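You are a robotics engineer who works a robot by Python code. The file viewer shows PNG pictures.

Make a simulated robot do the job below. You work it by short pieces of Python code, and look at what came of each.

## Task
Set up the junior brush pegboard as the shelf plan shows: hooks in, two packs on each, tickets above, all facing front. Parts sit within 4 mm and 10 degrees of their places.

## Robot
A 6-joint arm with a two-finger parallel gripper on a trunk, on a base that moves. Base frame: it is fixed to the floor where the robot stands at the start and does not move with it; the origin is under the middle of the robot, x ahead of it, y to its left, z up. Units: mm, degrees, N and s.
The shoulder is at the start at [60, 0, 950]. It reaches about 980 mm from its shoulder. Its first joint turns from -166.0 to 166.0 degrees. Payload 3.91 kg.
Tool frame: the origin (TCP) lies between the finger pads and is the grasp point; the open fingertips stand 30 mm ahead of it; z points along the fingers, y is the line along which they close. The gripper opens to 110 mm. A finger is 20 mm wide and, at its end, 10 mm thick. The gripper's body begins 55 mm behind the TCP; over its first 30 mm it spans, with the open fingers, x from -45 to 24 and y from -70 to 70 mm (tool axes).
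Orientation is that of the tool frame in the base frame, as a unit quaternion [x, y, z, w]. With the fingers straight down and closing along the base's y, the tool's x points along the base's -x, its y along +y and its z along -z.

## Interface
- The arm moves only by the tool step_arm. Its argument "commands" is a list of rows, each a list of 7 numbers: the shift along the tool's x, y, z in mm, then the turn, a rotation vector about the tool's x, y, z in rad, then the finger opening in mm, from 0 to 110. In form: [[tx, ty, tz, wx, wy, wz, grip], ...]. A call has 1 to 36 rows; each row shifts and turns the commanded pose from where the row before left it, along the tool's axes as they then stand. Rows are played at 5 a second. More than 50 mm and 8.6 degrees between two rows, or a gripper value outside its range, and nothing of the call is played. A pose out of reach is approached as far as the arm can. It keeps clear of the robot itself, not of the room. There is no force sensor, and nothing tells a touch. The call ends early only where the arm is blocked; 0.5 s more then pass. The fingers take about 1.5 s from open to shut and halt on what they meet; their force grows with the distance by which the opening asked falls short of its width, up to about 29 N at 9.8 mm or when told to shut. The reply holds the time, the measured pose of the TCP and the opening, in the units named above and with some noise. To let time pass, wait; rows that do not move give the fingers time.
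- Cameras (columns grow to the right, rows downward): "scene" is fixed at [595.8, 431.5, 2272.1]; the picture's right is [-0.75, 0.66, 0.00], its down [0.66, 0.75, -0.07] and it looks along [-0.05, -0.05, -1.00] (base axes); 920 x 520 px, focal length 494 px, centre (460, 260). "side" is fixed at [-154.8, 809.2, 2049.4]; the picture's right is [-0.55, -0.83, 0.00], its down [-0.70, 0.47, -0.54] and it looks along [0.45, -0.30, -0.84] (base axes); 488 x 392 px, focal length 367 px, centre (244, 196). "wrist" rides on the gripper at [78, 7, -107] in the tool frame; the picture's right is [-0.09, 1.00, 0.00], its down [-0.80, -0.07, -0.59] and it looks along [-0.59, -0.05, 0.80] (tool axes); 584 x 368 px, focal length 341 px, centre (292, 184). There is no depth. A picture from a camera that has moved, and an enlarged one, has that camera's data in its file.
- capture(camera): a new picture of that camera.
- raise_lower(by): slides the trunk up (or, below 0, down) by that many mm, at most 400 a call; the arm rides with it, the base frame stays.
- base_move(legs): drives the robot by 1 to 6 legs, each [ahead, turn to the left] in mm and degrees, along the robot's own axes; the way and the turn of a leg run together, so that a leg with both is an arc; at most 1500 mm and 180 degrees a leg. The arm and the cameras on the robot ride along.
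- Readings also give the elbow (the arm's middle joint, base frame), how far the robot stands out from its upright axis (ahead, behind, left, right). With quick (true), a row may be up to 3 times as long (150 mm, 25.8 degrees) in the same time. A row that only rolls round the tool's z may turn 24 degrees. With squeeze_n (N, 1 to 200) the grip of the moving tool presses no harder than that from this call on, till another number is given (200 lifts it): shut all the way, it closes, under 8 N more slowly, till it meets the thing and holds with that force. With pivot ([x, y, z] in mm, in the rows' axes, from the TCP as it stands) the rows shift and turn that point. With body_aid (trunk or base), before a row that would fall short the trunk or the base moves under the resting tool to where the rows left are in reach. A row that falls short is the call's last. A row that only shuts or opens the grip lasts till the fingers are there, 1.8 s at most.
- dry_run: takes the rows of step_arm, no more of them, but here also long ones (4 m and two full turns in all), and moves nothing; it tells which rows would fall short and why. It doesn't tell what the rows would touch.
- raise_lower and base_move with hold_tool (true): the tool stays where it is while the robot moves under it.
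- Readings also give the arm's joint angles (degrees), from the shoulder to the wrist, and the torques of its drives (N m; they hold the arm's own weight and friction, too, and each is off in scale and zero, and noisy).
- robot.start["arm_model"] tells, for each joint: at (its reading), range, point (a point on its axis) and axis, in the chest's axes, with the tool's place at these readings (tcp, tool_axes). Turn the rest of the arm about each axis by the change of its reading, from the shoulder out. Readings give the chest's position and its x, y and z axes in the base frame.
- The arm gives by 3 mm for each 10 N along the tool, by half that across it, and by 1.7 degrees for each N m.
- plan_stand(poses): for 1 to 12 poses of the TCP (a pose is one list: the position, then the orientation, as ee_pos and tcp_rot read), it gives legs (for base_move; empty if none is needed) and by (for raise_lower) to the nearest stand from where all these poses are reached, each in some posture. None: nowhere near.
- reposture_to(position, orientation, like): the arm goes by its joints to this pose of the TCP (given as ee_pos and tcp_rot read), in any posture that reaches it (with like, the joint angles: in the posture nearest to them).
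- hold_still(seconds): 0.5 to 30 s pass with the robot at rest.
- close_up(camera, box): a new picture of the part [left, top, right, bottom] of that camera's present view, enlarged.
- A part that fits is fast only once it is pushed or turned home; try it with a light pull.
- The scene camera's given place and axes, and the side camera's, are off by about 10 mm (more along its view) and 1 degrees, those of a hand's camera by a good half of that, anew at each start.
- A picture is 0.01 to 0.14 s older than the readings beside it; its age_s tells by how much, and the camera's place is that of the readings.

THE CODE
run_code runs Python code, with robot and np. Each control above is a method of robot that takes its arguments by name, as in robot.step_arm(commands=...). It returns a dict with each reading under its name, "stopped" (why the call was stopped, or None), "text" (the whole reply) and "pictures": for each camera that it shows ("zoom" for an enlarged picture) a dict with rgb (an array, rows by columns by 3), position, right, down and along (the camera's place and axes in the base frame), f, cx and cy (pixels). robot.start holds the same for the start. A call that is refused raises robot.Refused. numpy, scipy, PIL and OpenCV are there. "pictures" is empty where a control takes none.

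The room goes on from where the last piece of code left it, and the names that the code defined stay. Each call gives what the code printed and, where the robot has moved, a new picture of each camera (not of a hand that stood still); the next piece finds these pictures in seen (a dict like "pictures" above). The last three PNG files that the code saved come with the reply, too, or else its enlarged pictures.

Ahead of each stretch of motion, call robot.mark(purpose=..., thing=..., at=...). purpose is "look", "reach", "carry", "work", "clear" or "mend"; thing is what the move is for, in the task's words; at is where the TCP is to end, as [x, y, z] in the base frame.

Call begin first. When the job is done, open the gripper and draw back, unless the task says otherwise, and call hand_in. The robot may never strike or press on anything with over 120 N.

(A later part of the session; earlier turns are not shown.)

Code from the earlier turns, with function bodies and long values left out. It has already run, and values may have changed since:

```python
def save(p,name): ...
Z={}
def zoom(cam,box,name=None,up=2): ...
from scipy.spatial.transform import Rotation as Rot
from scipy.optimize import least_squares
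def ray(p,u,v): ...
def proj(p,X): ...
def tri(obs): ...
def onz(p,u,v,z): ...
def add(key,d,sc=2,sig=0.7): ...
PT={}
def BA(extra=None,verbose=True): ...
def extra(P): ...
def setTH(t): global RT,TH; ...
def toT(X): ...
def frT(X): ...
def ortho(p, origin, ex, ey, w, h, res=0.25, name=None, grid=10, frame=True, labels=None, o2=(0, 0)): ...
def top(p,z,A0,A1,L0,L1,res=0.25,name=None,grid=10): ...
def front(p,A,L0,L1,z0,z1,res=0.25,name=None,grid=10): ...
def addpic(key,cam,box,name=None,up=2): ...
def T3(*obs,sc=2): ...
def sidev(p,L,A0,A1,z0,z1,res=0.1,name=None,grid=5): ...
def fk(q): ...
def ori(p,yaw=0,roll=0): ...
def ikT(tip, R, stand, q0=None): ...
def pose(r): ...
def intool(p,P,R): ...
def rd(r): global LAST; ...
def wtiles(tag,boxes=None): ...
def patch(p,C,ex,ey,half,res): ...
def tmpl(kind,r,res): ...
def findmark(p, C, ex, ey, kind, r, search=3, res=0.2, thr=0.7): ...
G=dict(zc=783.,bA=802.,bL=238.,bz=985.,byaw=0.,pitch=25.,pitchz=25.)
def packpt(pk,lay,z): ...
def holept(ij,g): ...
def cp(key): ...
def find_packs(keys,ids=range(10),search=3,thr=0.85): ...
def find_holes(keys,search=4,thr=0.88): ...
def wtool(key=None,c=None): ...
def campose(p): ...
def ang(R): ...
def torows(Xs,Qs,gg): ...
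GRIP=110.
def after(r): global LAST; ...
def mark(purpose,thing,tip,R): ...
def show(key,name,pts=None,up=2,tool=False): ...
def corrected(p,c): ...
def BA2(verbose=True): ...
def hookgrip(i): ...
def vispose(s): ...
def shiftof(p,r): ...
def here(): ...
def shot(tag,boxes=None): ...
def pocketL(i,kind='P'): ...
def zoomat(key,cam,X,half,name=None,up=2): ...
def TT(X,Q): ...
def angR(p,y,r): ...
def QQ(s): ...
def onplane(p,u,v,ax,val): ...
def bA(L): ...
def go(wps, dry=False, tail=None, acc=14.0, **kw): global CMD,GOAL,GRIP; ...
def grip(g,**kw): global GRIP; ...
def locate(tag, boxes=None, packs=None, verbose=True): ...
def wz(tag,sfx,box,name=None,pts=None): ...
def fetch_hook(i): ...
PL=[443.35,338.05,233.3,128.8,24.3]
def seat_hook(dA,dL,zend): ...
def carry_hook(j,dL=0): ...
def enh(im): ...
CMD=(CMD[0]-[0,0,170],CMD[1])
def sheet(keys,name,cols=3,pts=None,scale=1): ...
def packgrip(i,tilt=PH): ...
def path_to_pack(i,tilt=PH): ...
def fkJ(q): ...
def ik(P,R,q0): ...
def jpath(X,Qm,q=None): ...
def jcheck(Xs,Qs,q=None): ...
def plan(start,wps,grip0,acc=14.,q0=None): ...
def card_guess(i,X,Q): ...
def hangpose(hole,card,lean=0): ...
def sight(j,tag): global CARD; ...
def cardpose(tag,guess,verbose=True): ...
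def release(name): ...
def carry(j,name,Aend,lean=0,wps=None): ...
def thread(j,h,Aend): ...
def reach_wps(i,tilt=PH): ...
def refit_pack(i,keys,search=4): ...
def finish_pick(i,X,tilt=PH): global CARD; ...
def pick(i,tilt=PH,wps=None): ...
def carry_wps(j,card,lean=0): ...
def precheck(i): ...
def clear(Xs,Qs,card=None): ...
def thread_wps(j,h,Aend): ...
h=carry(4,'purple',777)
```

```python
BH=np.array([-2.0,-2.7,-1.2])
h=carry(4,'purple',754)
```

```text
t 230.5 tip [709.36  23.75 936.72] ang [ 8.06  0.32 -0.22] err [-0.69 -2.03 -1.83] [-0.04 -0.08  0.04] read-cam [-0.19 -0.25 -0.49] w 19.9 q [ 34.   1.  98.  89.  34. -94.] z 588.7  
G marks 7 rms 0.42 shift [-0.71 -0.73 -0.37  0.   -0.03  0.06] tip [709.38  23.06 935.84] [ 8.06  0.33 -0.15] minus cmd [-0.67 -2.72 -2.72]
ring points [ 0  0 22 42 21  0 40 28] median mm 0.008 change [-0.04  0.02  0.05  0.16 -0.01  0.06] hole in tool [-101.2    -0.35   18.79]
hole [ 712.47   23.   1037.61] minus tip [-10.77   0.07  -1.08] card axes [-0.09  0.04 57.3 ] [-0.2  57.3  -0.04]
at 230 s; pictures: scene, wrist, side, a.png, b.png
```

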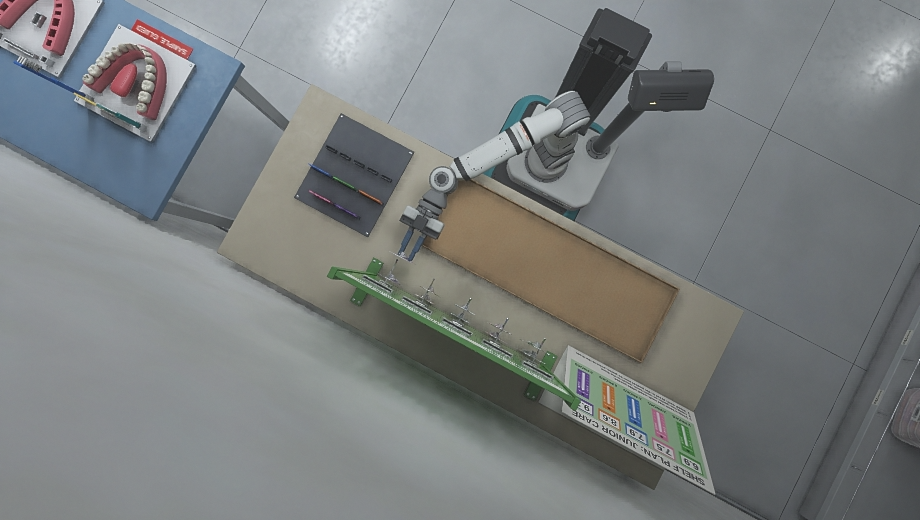

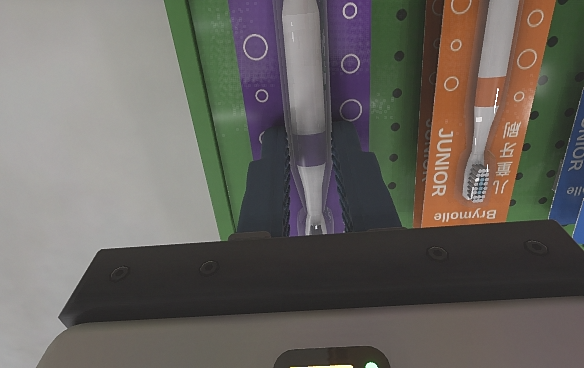

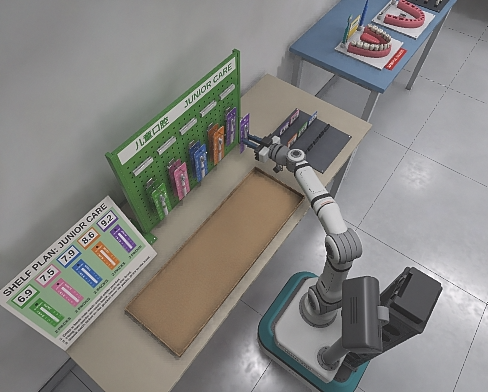

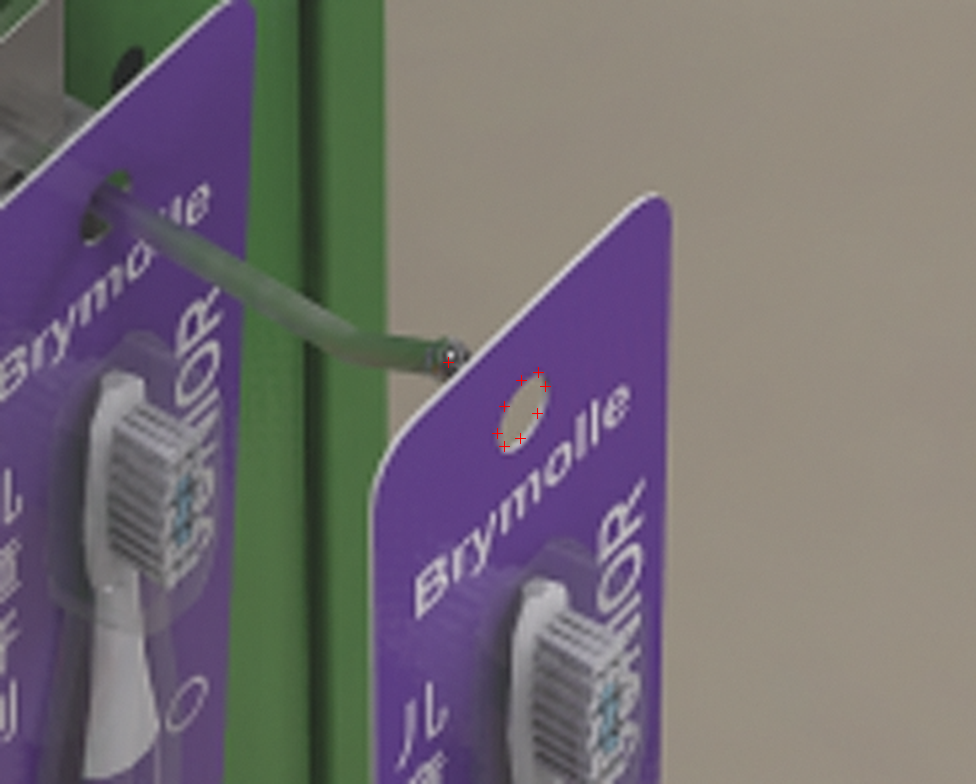

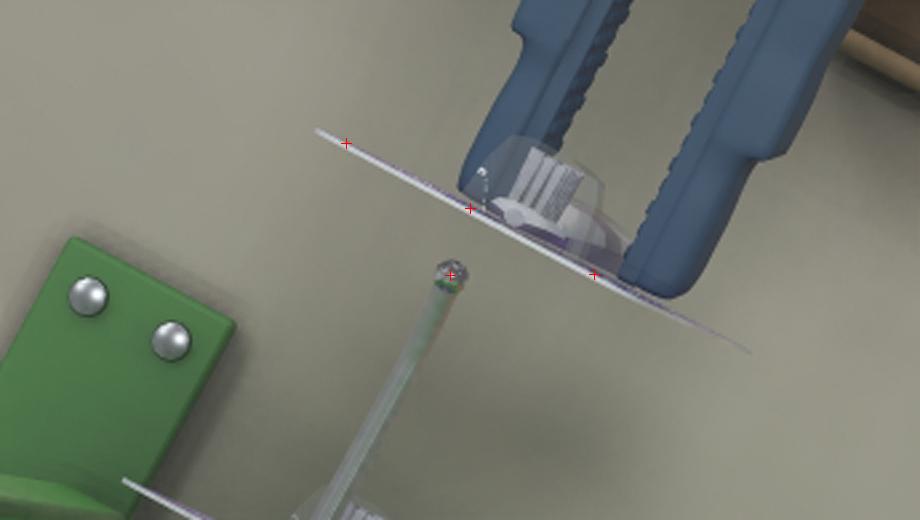

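```python
h2=thread(4,h+[-0.7,0.1,0.4],753)
```

```text
t 232.5 tip [748.78  22.41 930.95] ang [ 8.12  0.48 -0.22] err [-1.5  -3.26 -1.09] [-0.04 -0.02  0.2 ] read-cam [ 0.35 -0.66 -0.37] w 19.9 q [ 32.   5.  94.  89.  32. -94.] z 588.7  
G marks 8 rms 0.18 shift [-0.51 -0.36 -1.44  0.01 -0.01  0.02] tip [747.69  21.98 929.88] [ 8.12  0.48 -0.2 ] minus cmd [-2.59 -3.7  -2.16]
ring points [ 0  0 22 42 21  0 40 28] median mm 0.007 change [-0.   -0.   -0.   -0.01 -0.   -0.  ] hole in tool [-101.2    -0.35   18.78]
hole [ 750.89   22.   1031.66] minus tip [27.65 -0.93 -7.04] card axes [-0.03  0.08 57.3 ] [-0.35 57.3  -0.08]
at 233 s; pictures: scene, wrist, side, a.png, b.png
```

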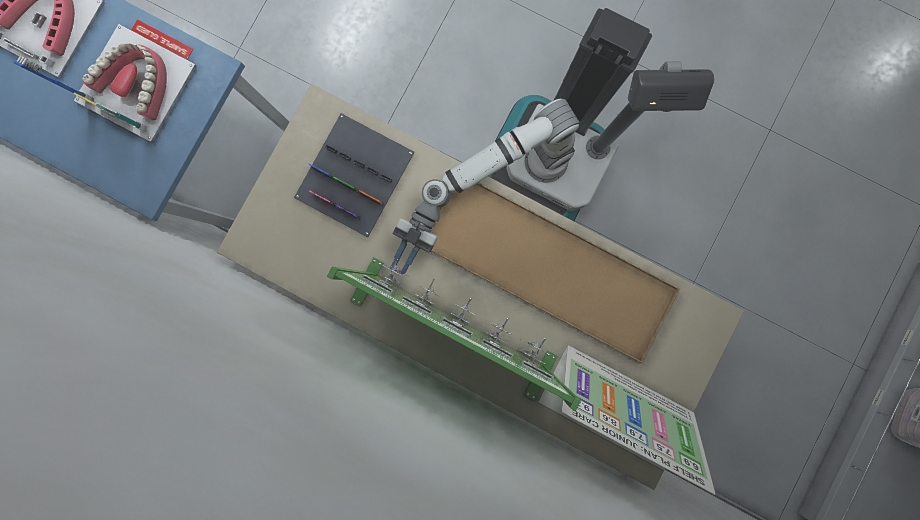

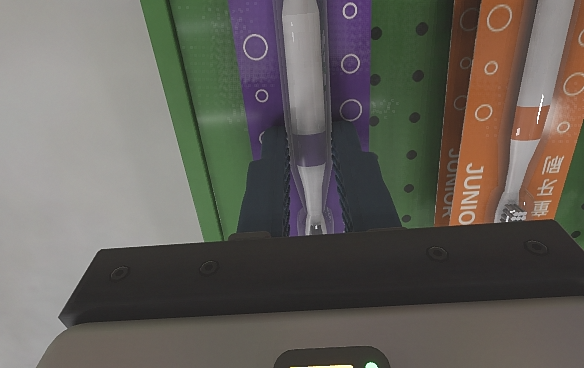

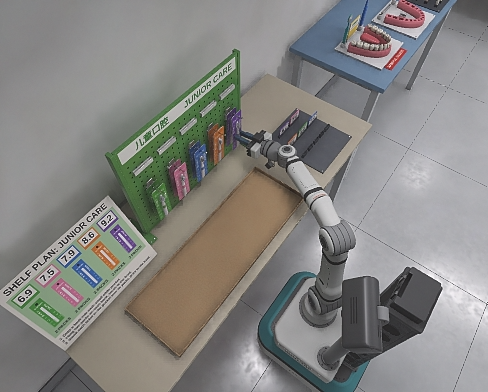

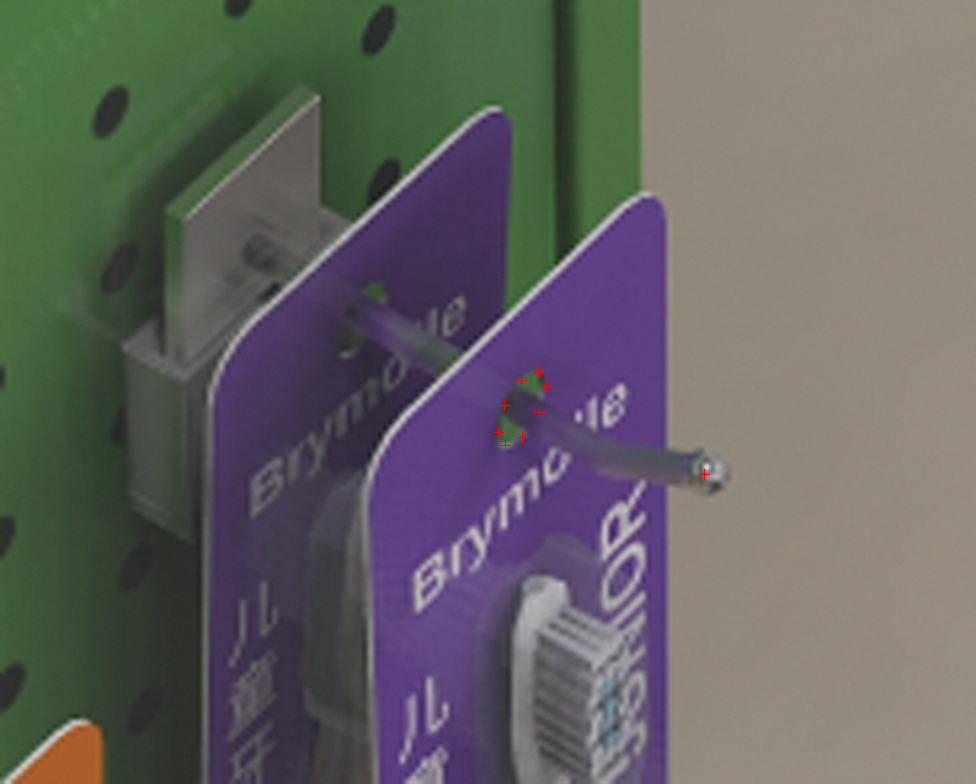

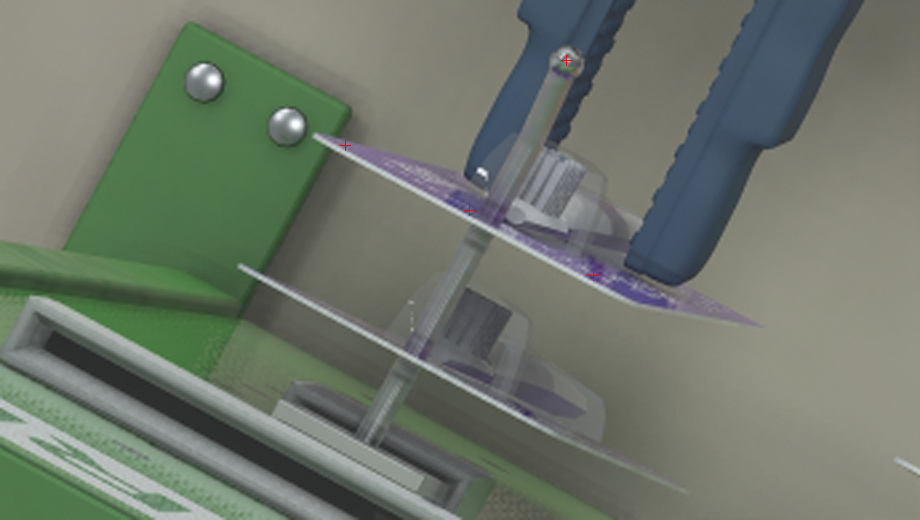

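```python
for n in 'BGOKV':print(n,toT(PT[n+'fl']),toT(PT[n+'fr']))
print([toT(PT[n]) for n in PT if n[0]=='T'])
A=np.mean([toT(PT[n+s])[0] for n in 'BGO' for s in('fl','fr')])
front(cp('W3_0'),A,-385,-295,780,845,0.08,None)
im=np.hstack([front(cp('W3'),A,-385,-125,780,845,0.2)]);front(cp('W3'),A,-385,-125,780,845,0.2,'a.png',5)
addpic('tk_c2','scene',[298,158,392,226]);show('tk_c2','b.png',[PT[n+s] for n in 'BGOKV' for s in('fl','fr')],1)
zoomat('tp_s','side',[790,443,1130],14);front(cp('tp_s'),bA(443)-10,395,490,1110,1145,0.1,'c.png',2)
```

```text
B [ 596.37 -307.11  836.89] [ 596.3  -376.94  837.02]
G [ 596.69 -221.31  836.85] [ 596.36 -291.13  836.87]
O [ 596.82 -135.4   836.65] [ 596.54 -205.34  836.74]
K [ 666.5  -264.12  836.95] [ 666.24 -334.21  837.23]
V [ 666.71 -178.47  837.08] [ 666.39 -248.3   836.87]
[array([ 788.61,  481.39, 1136.93]), array([ 788.45,  403.75, 1136.92]), array([ 788.72,  376.3 , 1136.94]), array([ 788.45,  271.39, 1136.93]), array([ 788.14,  195.04, 1136.94]), array([ 788.03,  167.12, 1136.94]), array([ 788.13,   90.34, 1136.93]), array([ 787.76,   63.07, 1136.95]), array([ 788.22,  -14.41, 1136.94])]
at 233 s; pictures: a.png, b.png, c.png
```

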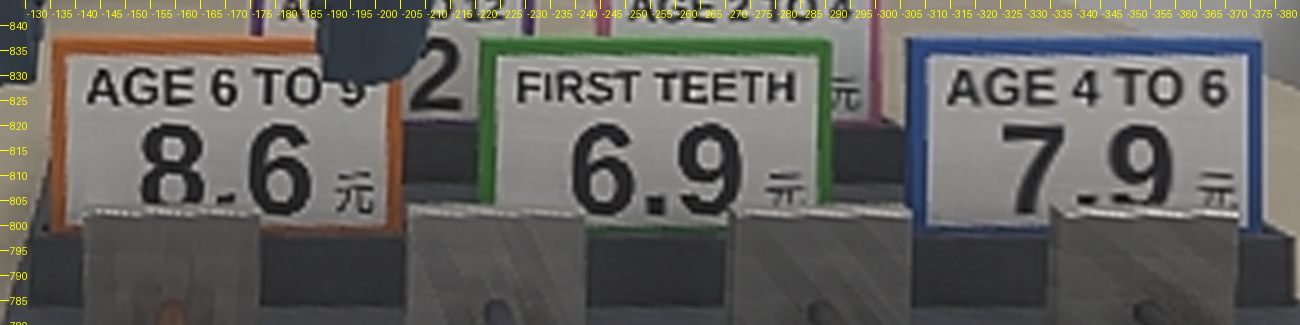

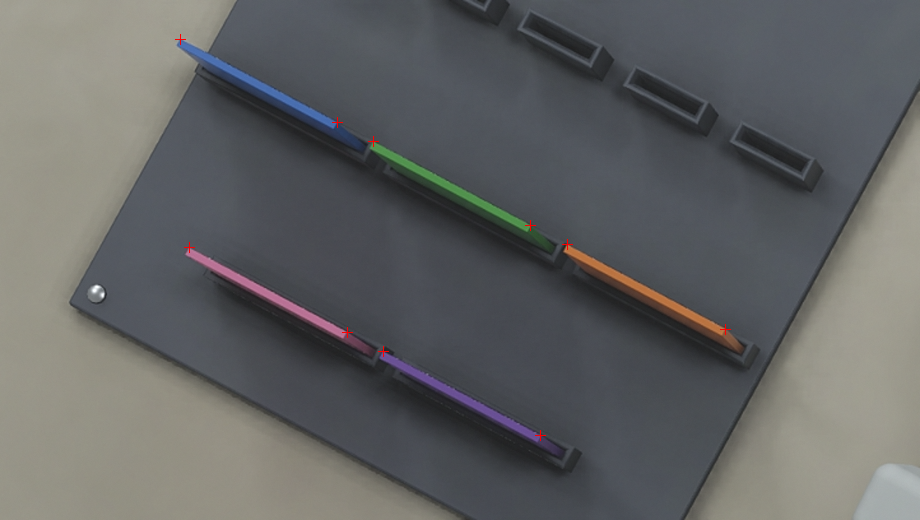

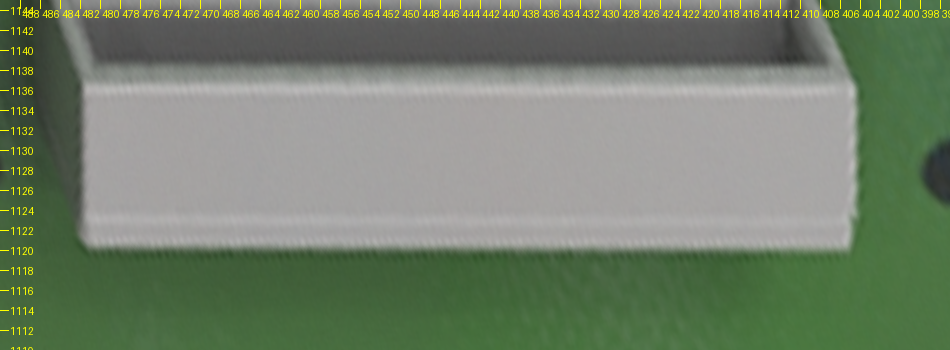

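```python
TP=38.
TK={n:np.array([(toT(PT[n+'fl'])[0]+toT(PT[n+'fr'])[0])/2,(toT(PT[n+'fl'])[1]+toT(PT[n+'fr'])[1])/2,836.9]) for n in 'BGOKV'}
TNAME=dict(B='blue ticket 7.9',G='green ticket 6.9',O='orange ticket 8.6',K='pink ticket 7.5',V='purple ticket 9.2')
PROT=5.5
def tickgrip(top):
    R=ori(TP);corner=np.array(top)+[1.5+PROT,0,-9];return corner+10*R[:,0],R
g,R=tickgrip(TK['O']);print(g)
BM=np.array([-1.7,-2.4,-1.0])
C=CMD[0].copy();pre=g-BM-20*R[:,2]
WT_=[dict(p=[686,C[1],C[2]+2],R=ori(12),g=33,v=26,b=25),dict(p=[575,-95,905],R=ori(34),g=66,b=60),dict(p=pre-22*R[:,2]+[0,0,8],R=R,g=75,b=14),dict(p=pre,R=R,g=75,v=16)]
Xs,Qs,o=go(WT_,dry=True);clear(Xs,Qs)
release('purple');mark('reach',TNAME['O'],g,R);go(WT_)
ks=shot('TO',[[192,50,422,195],[60,50,290,195]])
show(ks[0],'a.png',[PT[n+s] for n in 'BGOKV' for s in('fl','fr')]);show(ks[1],'b.png',[PT[n+s] for n in 'BGOKV' for s in('fl','fr')])
```

```text
[ 597.52 -170.37  820.02]
joints min [ 31.  -2.  80.  49.  31. -93.   0.] max [ 60.  13.  98.  88.  65. -68.   0.] step [5. 4. 4. 8. 7. 6. 0.] end [ 58.  13.  81.  49.  62. -73.   0.] rows 12
every row is in reach
hand min z [839, 841, 844, 849, 855, 862, 870, 874, 870, 856, 841, 828, 822] 
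   max A [752, 742, 721, 696, 669, 644, 619, 596, 580, 575, 575, 585, 590]
t 233.5 tip [748.75  22.3  930.63] ang [ 8.13  0.47 -0.21] err [-1.53 -3.37 -1.41] [-0.04 -0.01  0.18] read-cam [ 0.35 -0.68 -0.35] w 31.2 q [ 32.   5.  94.  89.  32. -94.] z 588.7  
t 236.6 tip [ 581.64 -170.46  832.71] ang [38.09  0.04 -0.12] err [-1.82 -2.49 -0.62] [-0.12  0.09  0.04] read-cam [-0.17 -0.35 -0.21] w 74.6 q [ 59.  13.  82.  49.  62. -73.] z 588.7
at 237 s; pictures: scene, wrist, side, a.png, b.png
```

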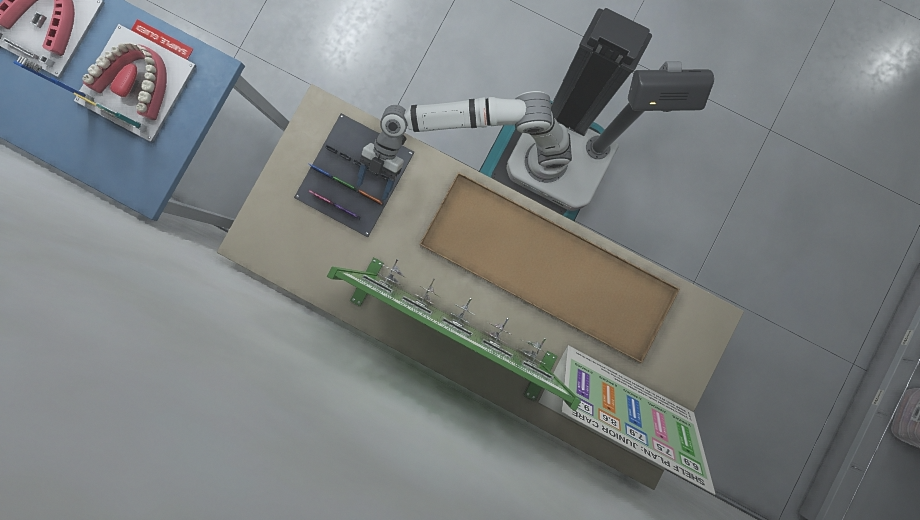

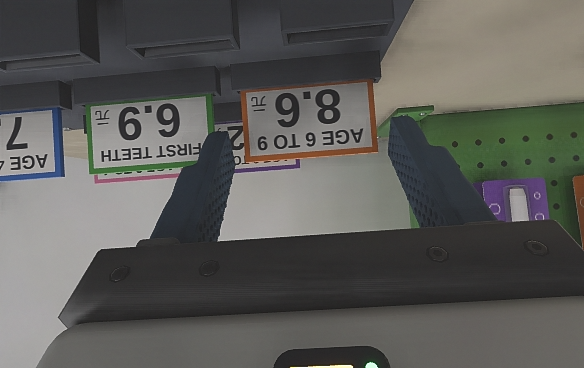

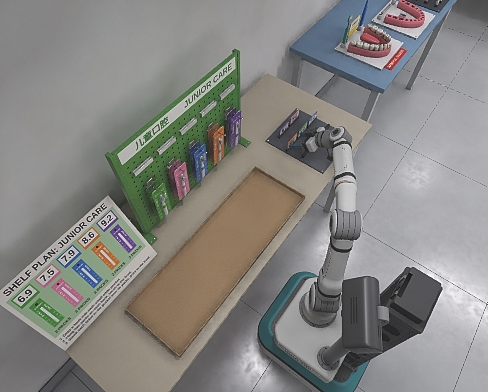

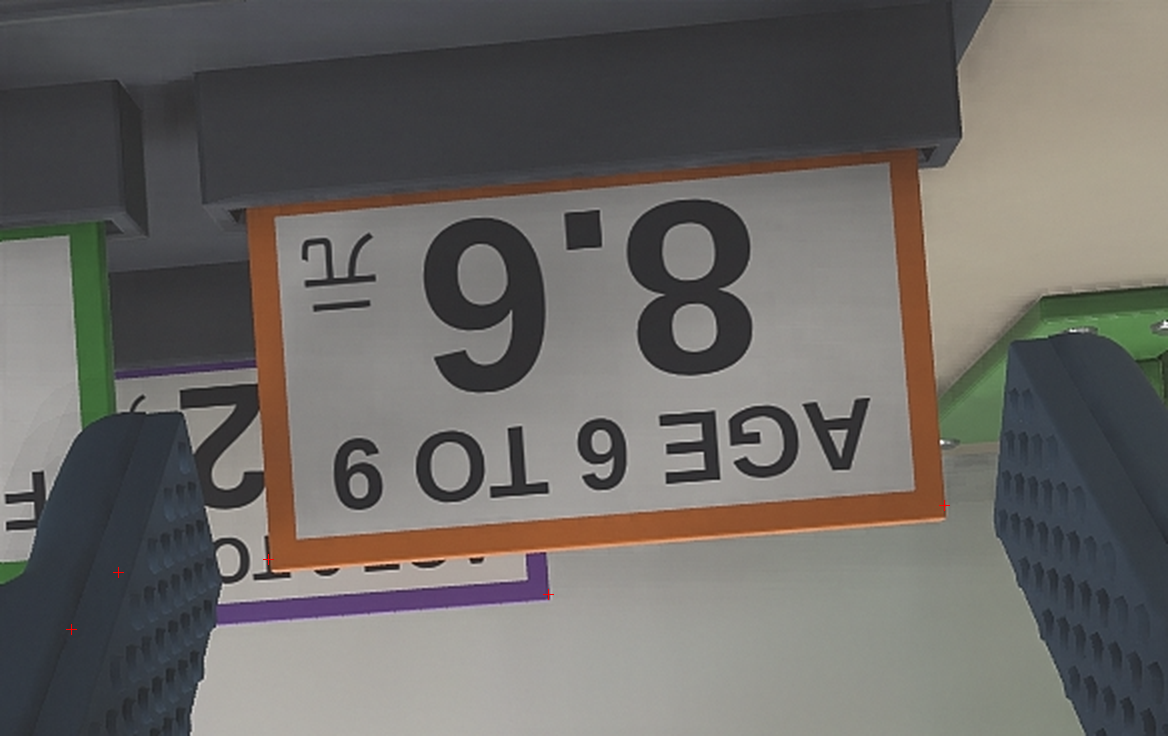

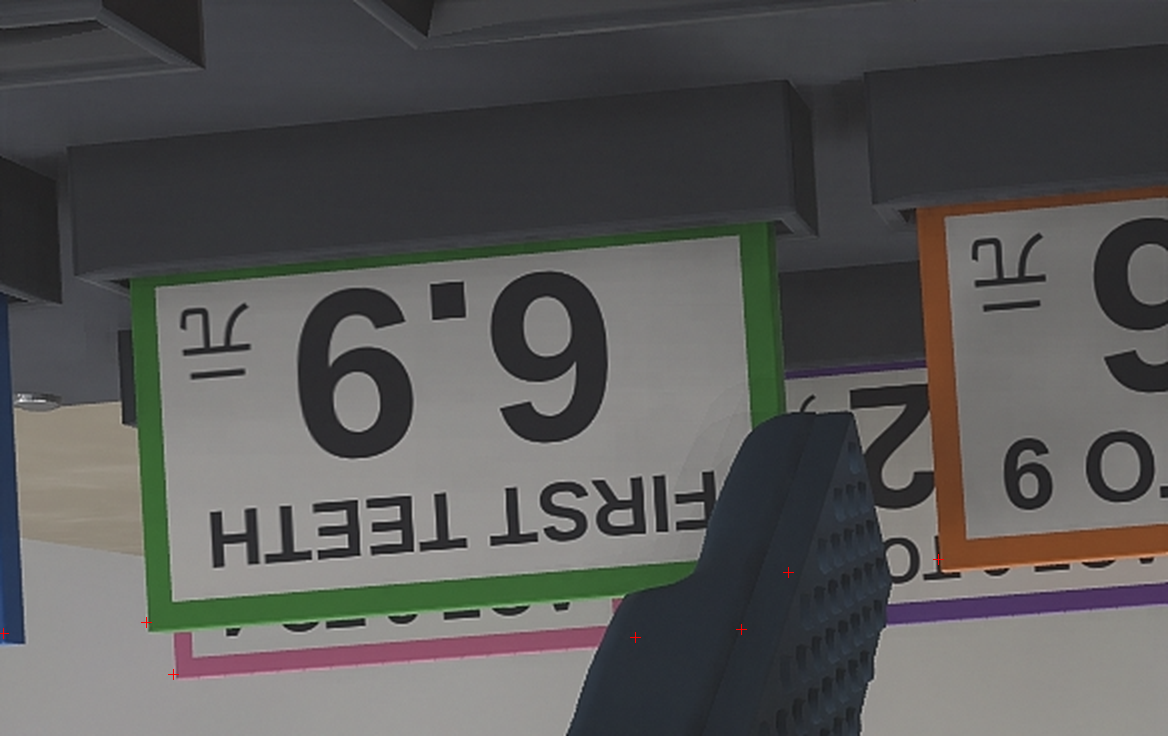

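```python
print(CMD, GRIP, TK, PL)
print(here())
print({k:v for k,v in LAST.items() if k not in('pictures','text')})
```

```text
(array([ 583.46, -167.97,  833.33]), array([[-0.62,  0.  ,  0.79],
       [ 0.  ,  1.  ,  0.  ],
       [-0.79,  0.  , -0.62]])) 75.0 {'B': array([ 596.33, -342.02,  836.9 ]), 'G': array([ 596.52, -256.22,  836.9 ]), 'O': array([ 596.68, -170.37,  836.9 ]), 'K': array([ 666.37, -299.17,  836.9 ]), 'V': array([ 666.55, -213.39,  836.9 ])} [443.35, 338.25, 233.2, 128.2, 23.2]
(array([ 581.64, -170.46,  832.71]), array([[-0.62, -0.  ,  0.79],
       [-0.  ,  1.  , -0.  ],
       [-0.79, -0.  , -0.62]]))
{'stopped': None, 't': 236.6, 'ee_pos': [582.6, 30.9, 851.0], 'tcp_rot': [-0.157, 0.885, 0.076, 0.431], 'gripper_width': 74.6, 'joint angles': [58.7, 13.0, 0.0, 81.9, 49.1, 62.2, -73.2], 'joint torques': [0.7, -16.64, 0.08, -9.4, 0.73, -0.28, 0.03], 'elbow': [141.3, 206.2, 969.5], "joints allow a turn about the tool's z of": [240.0, -100.0], 'trunk travel left (down, up)': [-15.0, 595.0], 'robot x, y, heading': [-19.6, 265.6, 20.3], 'stands out': [511.0, 260.0, 275.0, 483.0], 'chest position': [-19.2, 263.2, 588.7], 'chest axes': [[0.9366, 0.3503, -0.0001], [-0.3503, 0.9366, 0.0], [0.0001, 0.0, 1.0]]}
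at 237 s; pictures: none, as the robot has not moved
```

```python
ks=shot('TO2'); print(ks)
pts=[frT(PT[n+s]) for n in 'OGBVK' for s in('fl','fr')]
show('TO2','a.png',pts)
zoomat('sc1','scene',[630,-256,830],60,'b.png',2)
print(PROT,TP,TNAME, G)
```

```text
['TO2_0', 'TO2_1', 'TO2_2', 'TO2_3', 'TO2_4', 'TO2_5']
5.5 38.0 {'B': 'blue ticket 7.9', 'G': 'green ticket 6.9', 'O': 'orange ticket 8.6', 'K': 'pink ticket 7.5', 'V': 'purple ticket 9.2'} {'zc': np.float64(783.9499109748612), 'bA': np.float64(798.8609941377689), 'bL': np.float64(238.32278215441727), 'bz': np.float64(988.9826059239028), 'byaw': np.float64(-0.10864890737045689), 'pitch': np.float64(25.00302336354122), 'pitchz': np.float64(25.007898507775298), 'fx': np.float64(9.633453206044177), 'fd': np.float64(0.6950106799190899), 'fz': np.float64(30.766065134066338), 'fd2': np.float64(0.8959916596487131)}
at 237 s; pictures: a.png, b.png
```

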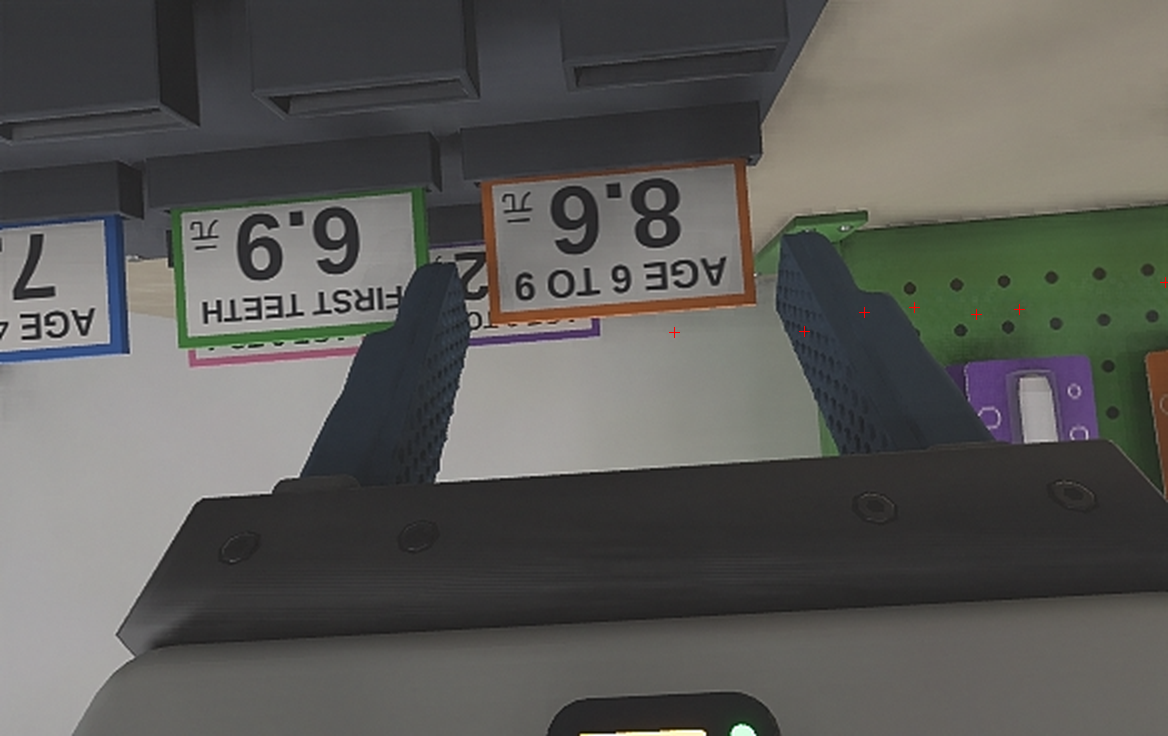

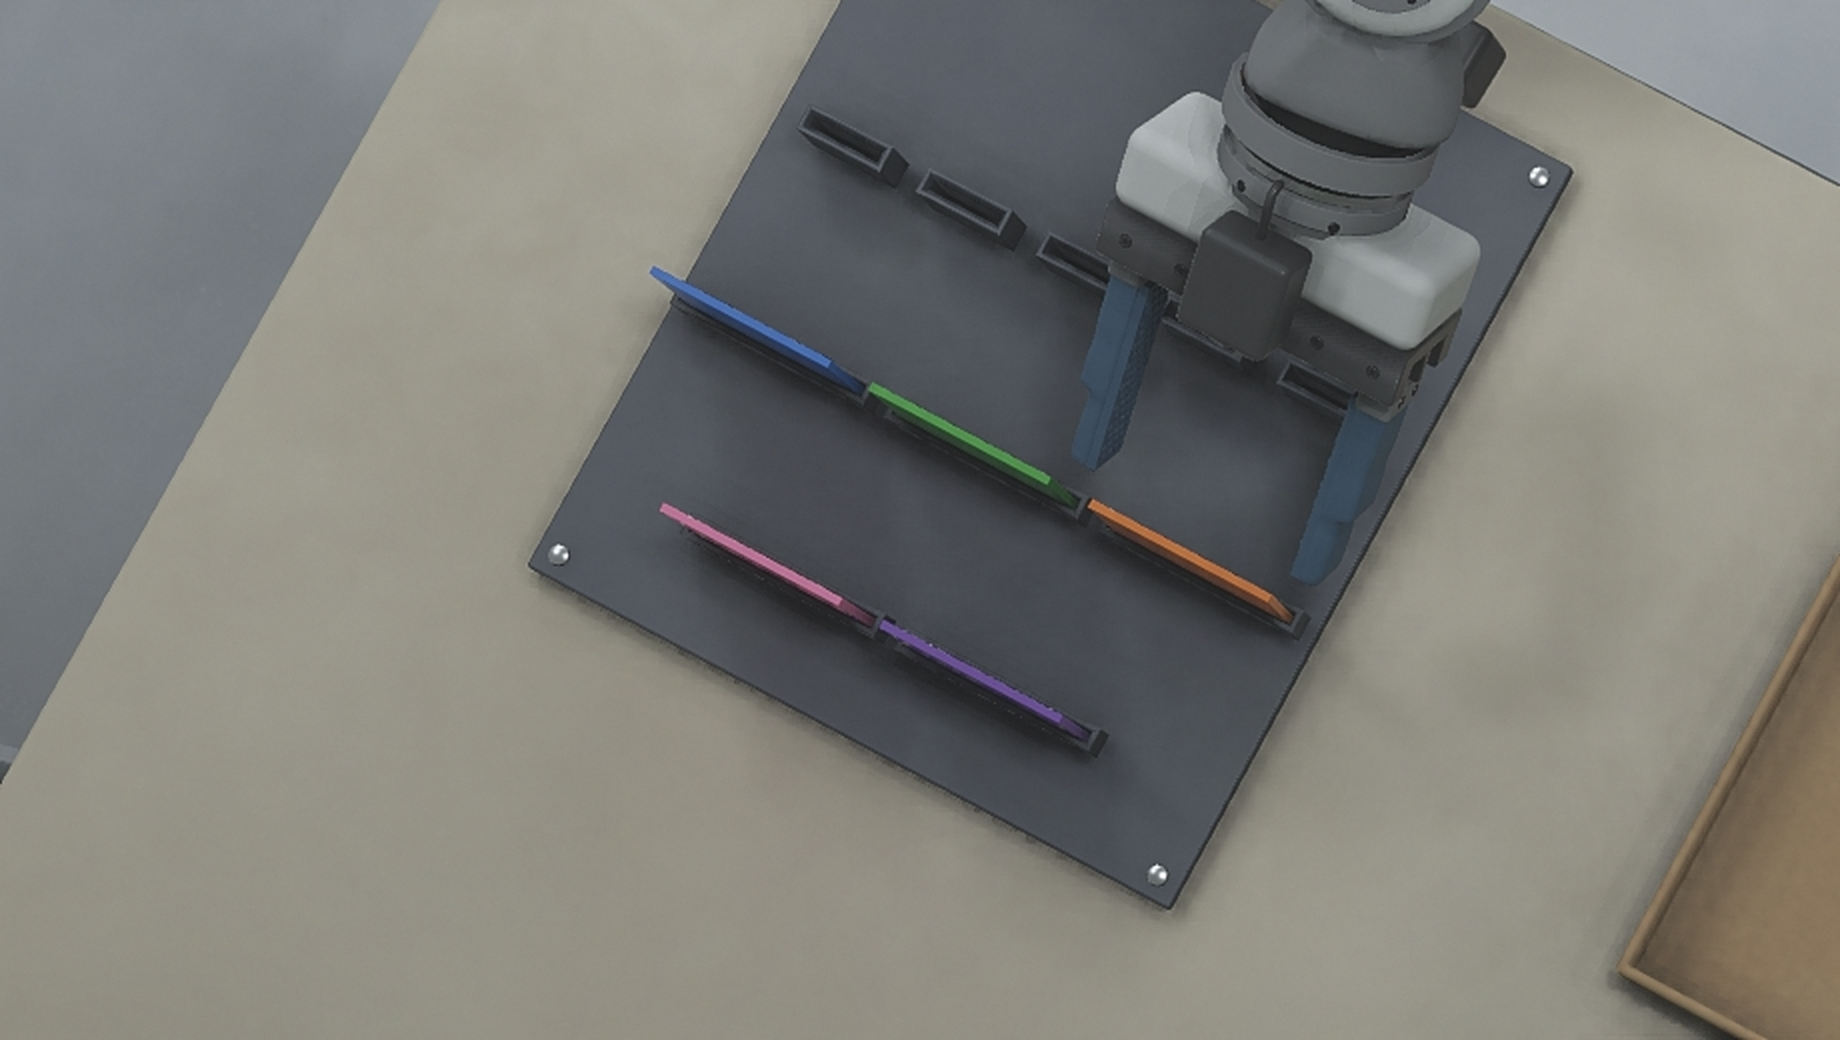

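```python
print({k:toT(v) for k,v in PT.items() if k[0] in 'OGBVK' and k[1:] in('fl','fr')})
pts=[PT[n+s] for n in 'OGBVK' for s in('fl','fr')]
show('TO2','a.png',pts)
show('sc1','b.png',pts)
```

```text
{'Bfl': array([ 596.37, -307.11,  836.89]), 'Bfr': array([ 596.3 , -376.94,  837.02]), 'Gfl': array([ 596.69, -221.31,  836.85]), 'Gfr': array([ 596.36, -291.13,  836.87]), 'Kfl': array([ 666.5 , -264.12,  836.95]), 'Kfr': array([ 666.24, -334.21,  837.23]), 'Ofl': array([ 596.82, -135.4 ,  836.65]), 'Ofr': array([ 596.54, -205.34,  836.74]), 'Vfl': array([ 666.71, -178.47,  837.08]), 'Vfr': array([ 666.39, -248.3 ,  836.87])}
at 237 s; pictures: a.png, b.png
```

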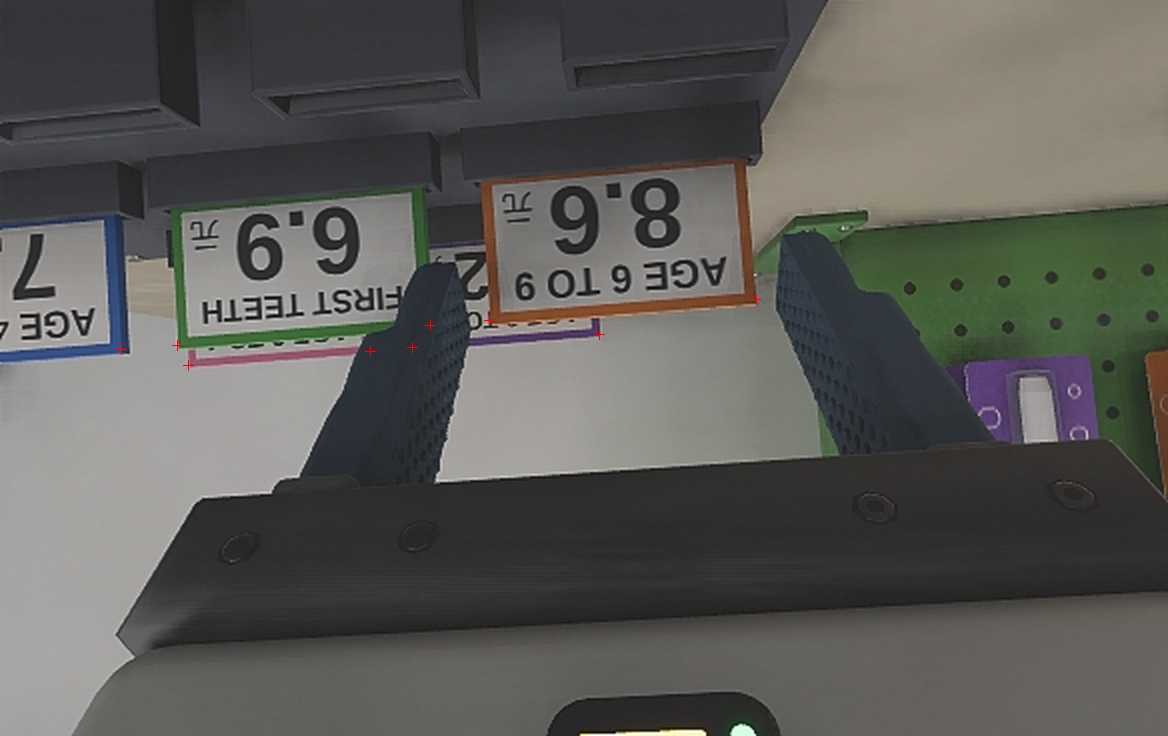

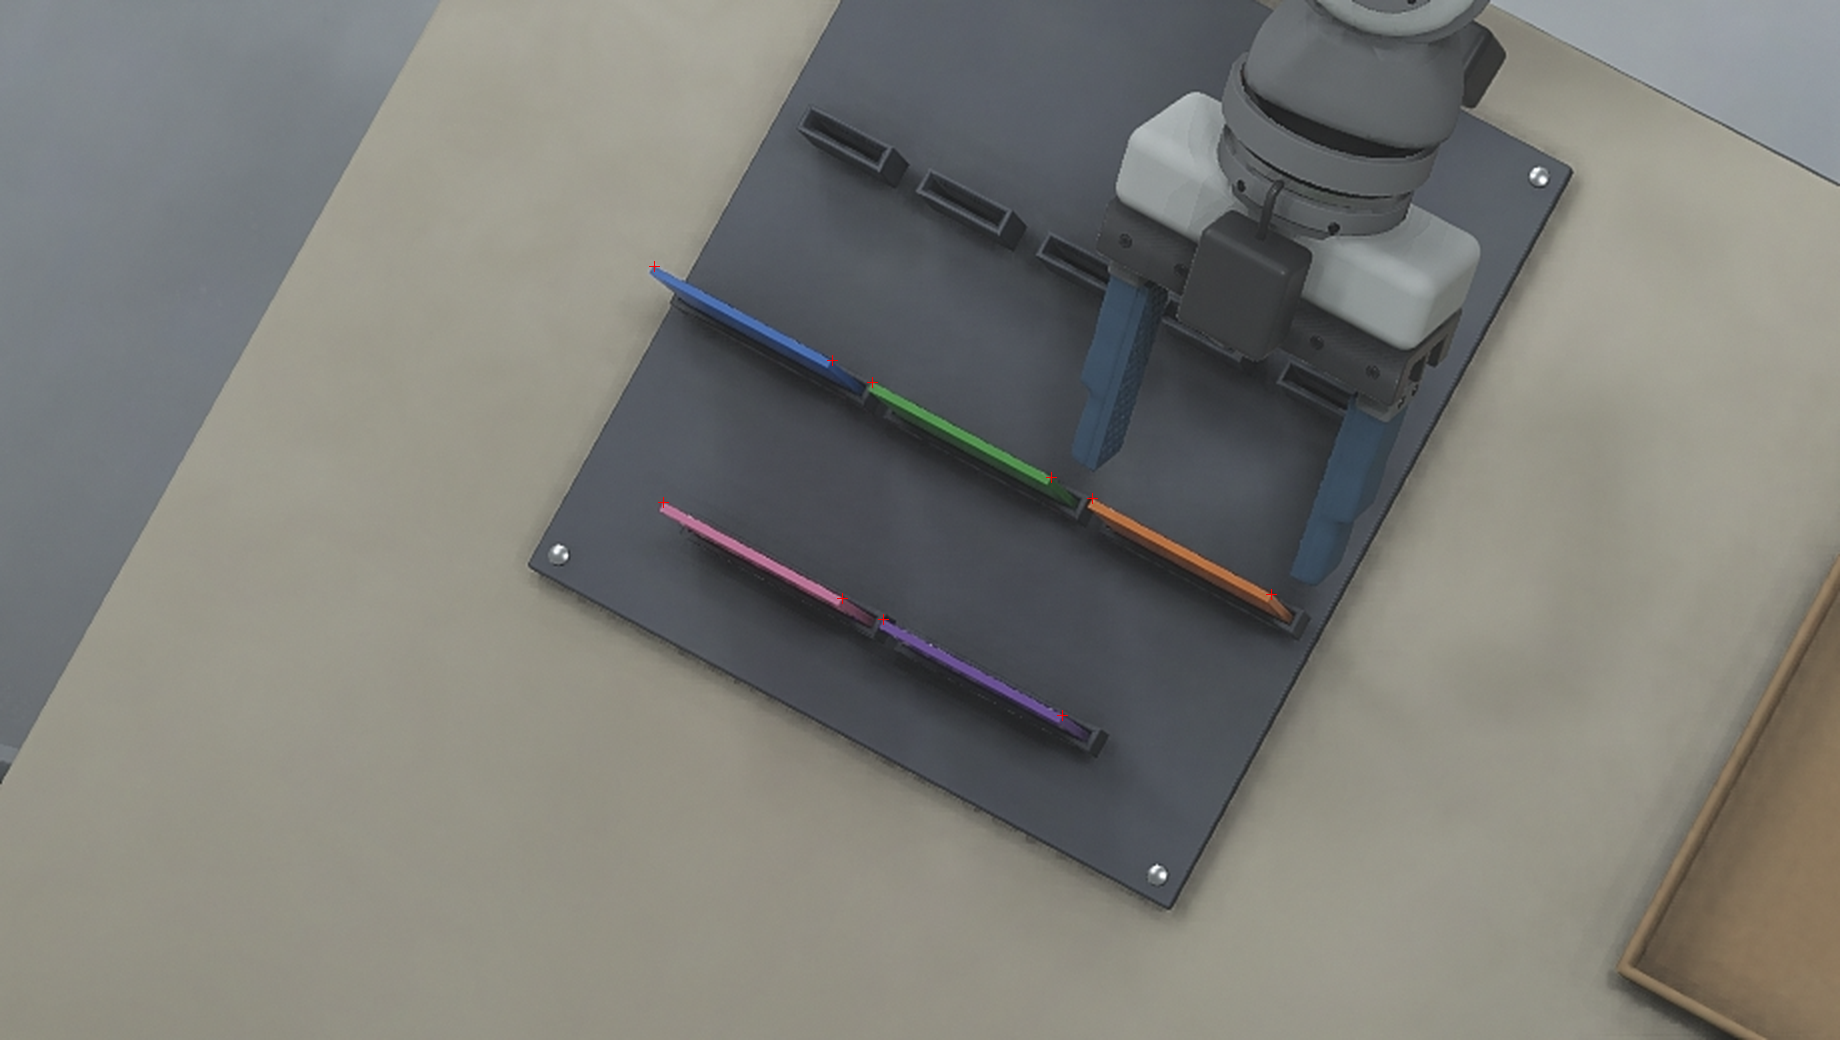

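```python
g,R=tickgrip(TK['O']);BT=np.array([-1.8,-2.5,-1.4])
mark('reach',TNAME['O'],g,R)
go([dict(p=g-BT,R=R,v=16)])
r=grip(0,squeeze_n=20)
print(g)
ks=shot('GO',[[190,40,430,191]]);show('GO_0','a.png')
zoomat('sc2','scene',[597,-170,830],22,'b.png',1)
```

```text
t 237.5 tip [ 596.45 -170.95  821.35] ang [38.17  0.07 -0.12] err [-2.87 -3.08 -0.07] [-0.12  0.17  0.07] read-cam [ 0.28 -0.65 -0.15] w 74.6 q [ 57.  14.  82.  49.  60. -73.] z 588.7  
t 238.2 tip [ 596.86 -171.    821.06] ang [38.17  0.06 -0.12] err [-2.46 -3.14 -0.36] [-0.12  0.16  0.06] read-cam [ 0.28 -0.64 -0.16] w 69.0 q [ 57.  14.  82.  49.  60. -73.] z 588.7  
[ 597.52 -170.37  820.02]
at 238 s; pictures: scene, wrist, side, a.png, b.png
```

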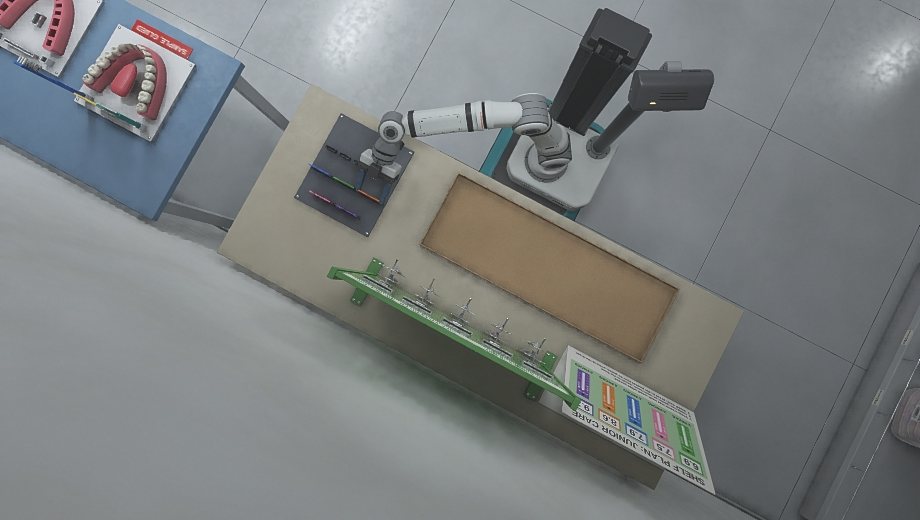

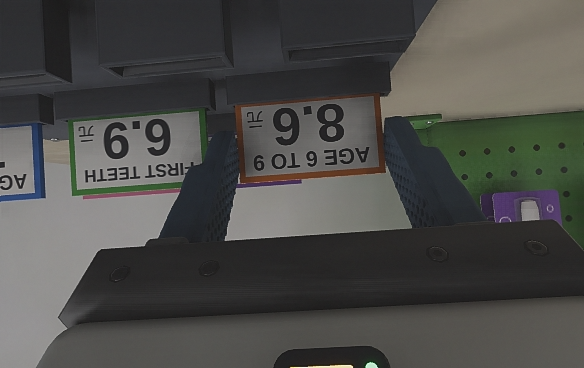

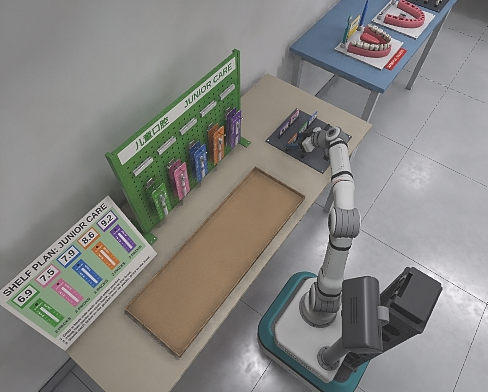

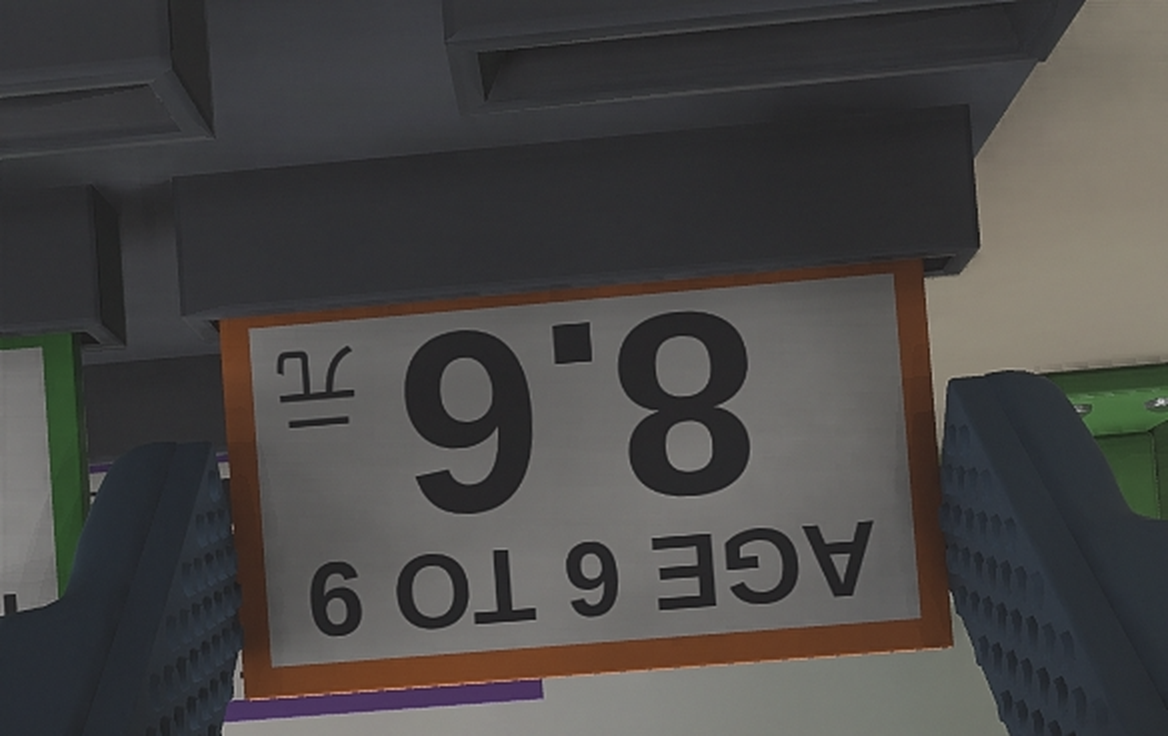

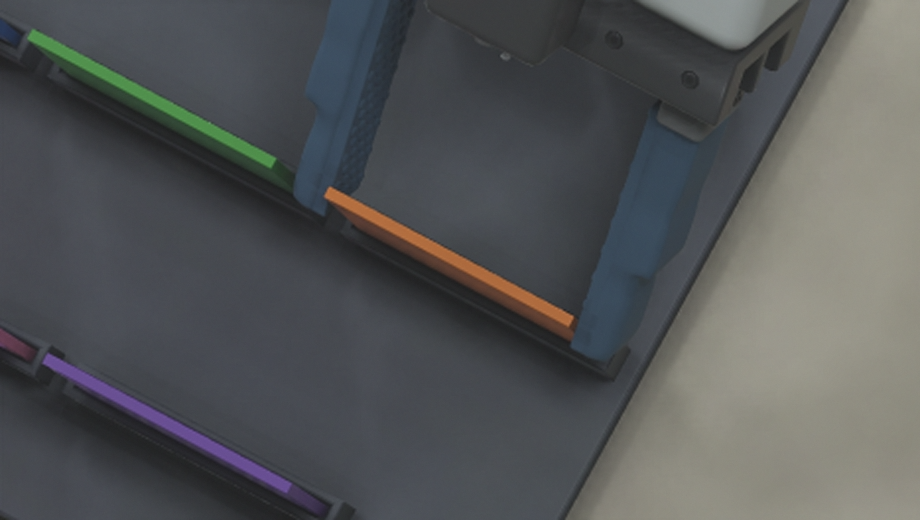

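```python
from scipy.ndimage import map_coordinates,gaussian_filter
LBW,LBT,LBB=32.,3.,36.3;TH=49.5
# ticket frame: origin top-front centre, axes (ahead, left, up)
def edgefit(cam,rgb,X0,R0,edges,prior=(3,3,3,.05,.05,.05),search=(12,5,3),verbose=False):
    I=gaussian_filter(rgb.astype(float),(.8,.8,0));x=np.zeros(6)
    def pose_(x):return X0+x[:3],Rot.from_rotvec(x[3:]).as_matrix()@R0
    for sr in search:
        X,R=pose_(x);ob=[]
        for a,b,n in edges:
            a,b=np.array(a,float),np.array(b,float);d=(b-a)/np.linalg.norm(b-a)
            for t in np.linspace(0,1,n):
                P=a+(b-a)*t;uv=proj(cam,X+R@P);tg=proj(cam,X+R@(P+d))-uv;nn=np.array([-tg[1],tg[0]])/np.linalg.norm(tg)
                s=np.arange(-sr-1,sr+1.01,.25);q=uv+s[:,None]*nn
                if q.min()<2 or q[:,0].max()>I.shape[1]-3 or q[:,1].max()>I.shape[0]-3:continue
                tgn=tg/np.linalg.norm(tg)
                pr=np.mean([np.stack([map_coordinates(I[...,c],[q[:,1]+k*tgn[1]-.5,q[:,0]+k*tgn[0]-.5],order=1) for c in range(3)],1) for k in(-2,0,2)],0)
                gr=np.linalg.norm(pr[4:]-pr[:-4],axis=1);ss=s[2:-2];i=gr.argmax()
                if gr[i]<4:continue
                m=(np.abs(ss-ss[i])<1.6);w=np.clip(gr[m]-.4*gr[i],0,None);ob.append((P,uv+nn*(ss[m]@w/w.sum()),nn))
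        Pm=np.array([o[0] for o in ob]);U=np.array([o[1] for o in ob]);N=np.array([o[2] for o in ob])
        def f(x):
            X,R=pose_(x);return np.r_[((proj(cam,X+Pm@R.T)-U)*N).sum(1)/.4,x/np.array(prior)]
        s=least_squares(f,x,loss='soft_l1');x=s.x
    if verbose:print('n',len(ob),'med px',np.median(np.abs(s.fun[:-6]))*.4)
    return pose_(x)
def labedges():
    return [((0,-29,-LBT),(0,29,-LBT),25),((0,-29,-LBB),(0,29,-LBB),25),((0,LBW,-5),(0,LBW,-34),20),((0,-LBW,-5),(0,-LBW,-34),20)]
def outline():
    return np.array([[0,y,z] for y,z in[(35,0),(-35,0),(35,-TH),(-35,-TH),(LBW,-LBT),(-LBW,-LBT),(LBW,-LBB),(-LBW,-LBB)]],float)
g,R=tickgrip(TK['O']);HX0=R.T@(TK['O']-g)+[0,0,30];HR0=R.T
def held(key,X0=None,R0=None,name=None):
    X,Rr=edgefit(wtool(key),Z[key]['rgb'],HX0 if X0 is None else X0,HR0 if R0 is None else R0,labedges(),verbose=True)
    Rw=ori(TP);rv=np.degrees(Rot.from_matrix(Rw@Rr).as_rotvec())
    print(key,'top rel. nominal (A,L,z at pitch 38)',Rw@(X-HX0),'turn',rv)
    if name:show(key,name,X+outline()@Rr.T,tool=True)
    return X,Rr
HX,HR=held('GO_0',name='a.png')
X,Q=here();print('top in table',X+Q@(HX-[0,0,30]))
```

```text
n 90 med px 0.5959283399832517
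GO_0 top rel. nominal (A,L,z at pitch 38) [ 1.57  0.12 -0.12] turn [-0.15  4.87 -2.48]
top in table [ 597.64 -170.84  837.82]
at 238 s; pictures: a.png
```

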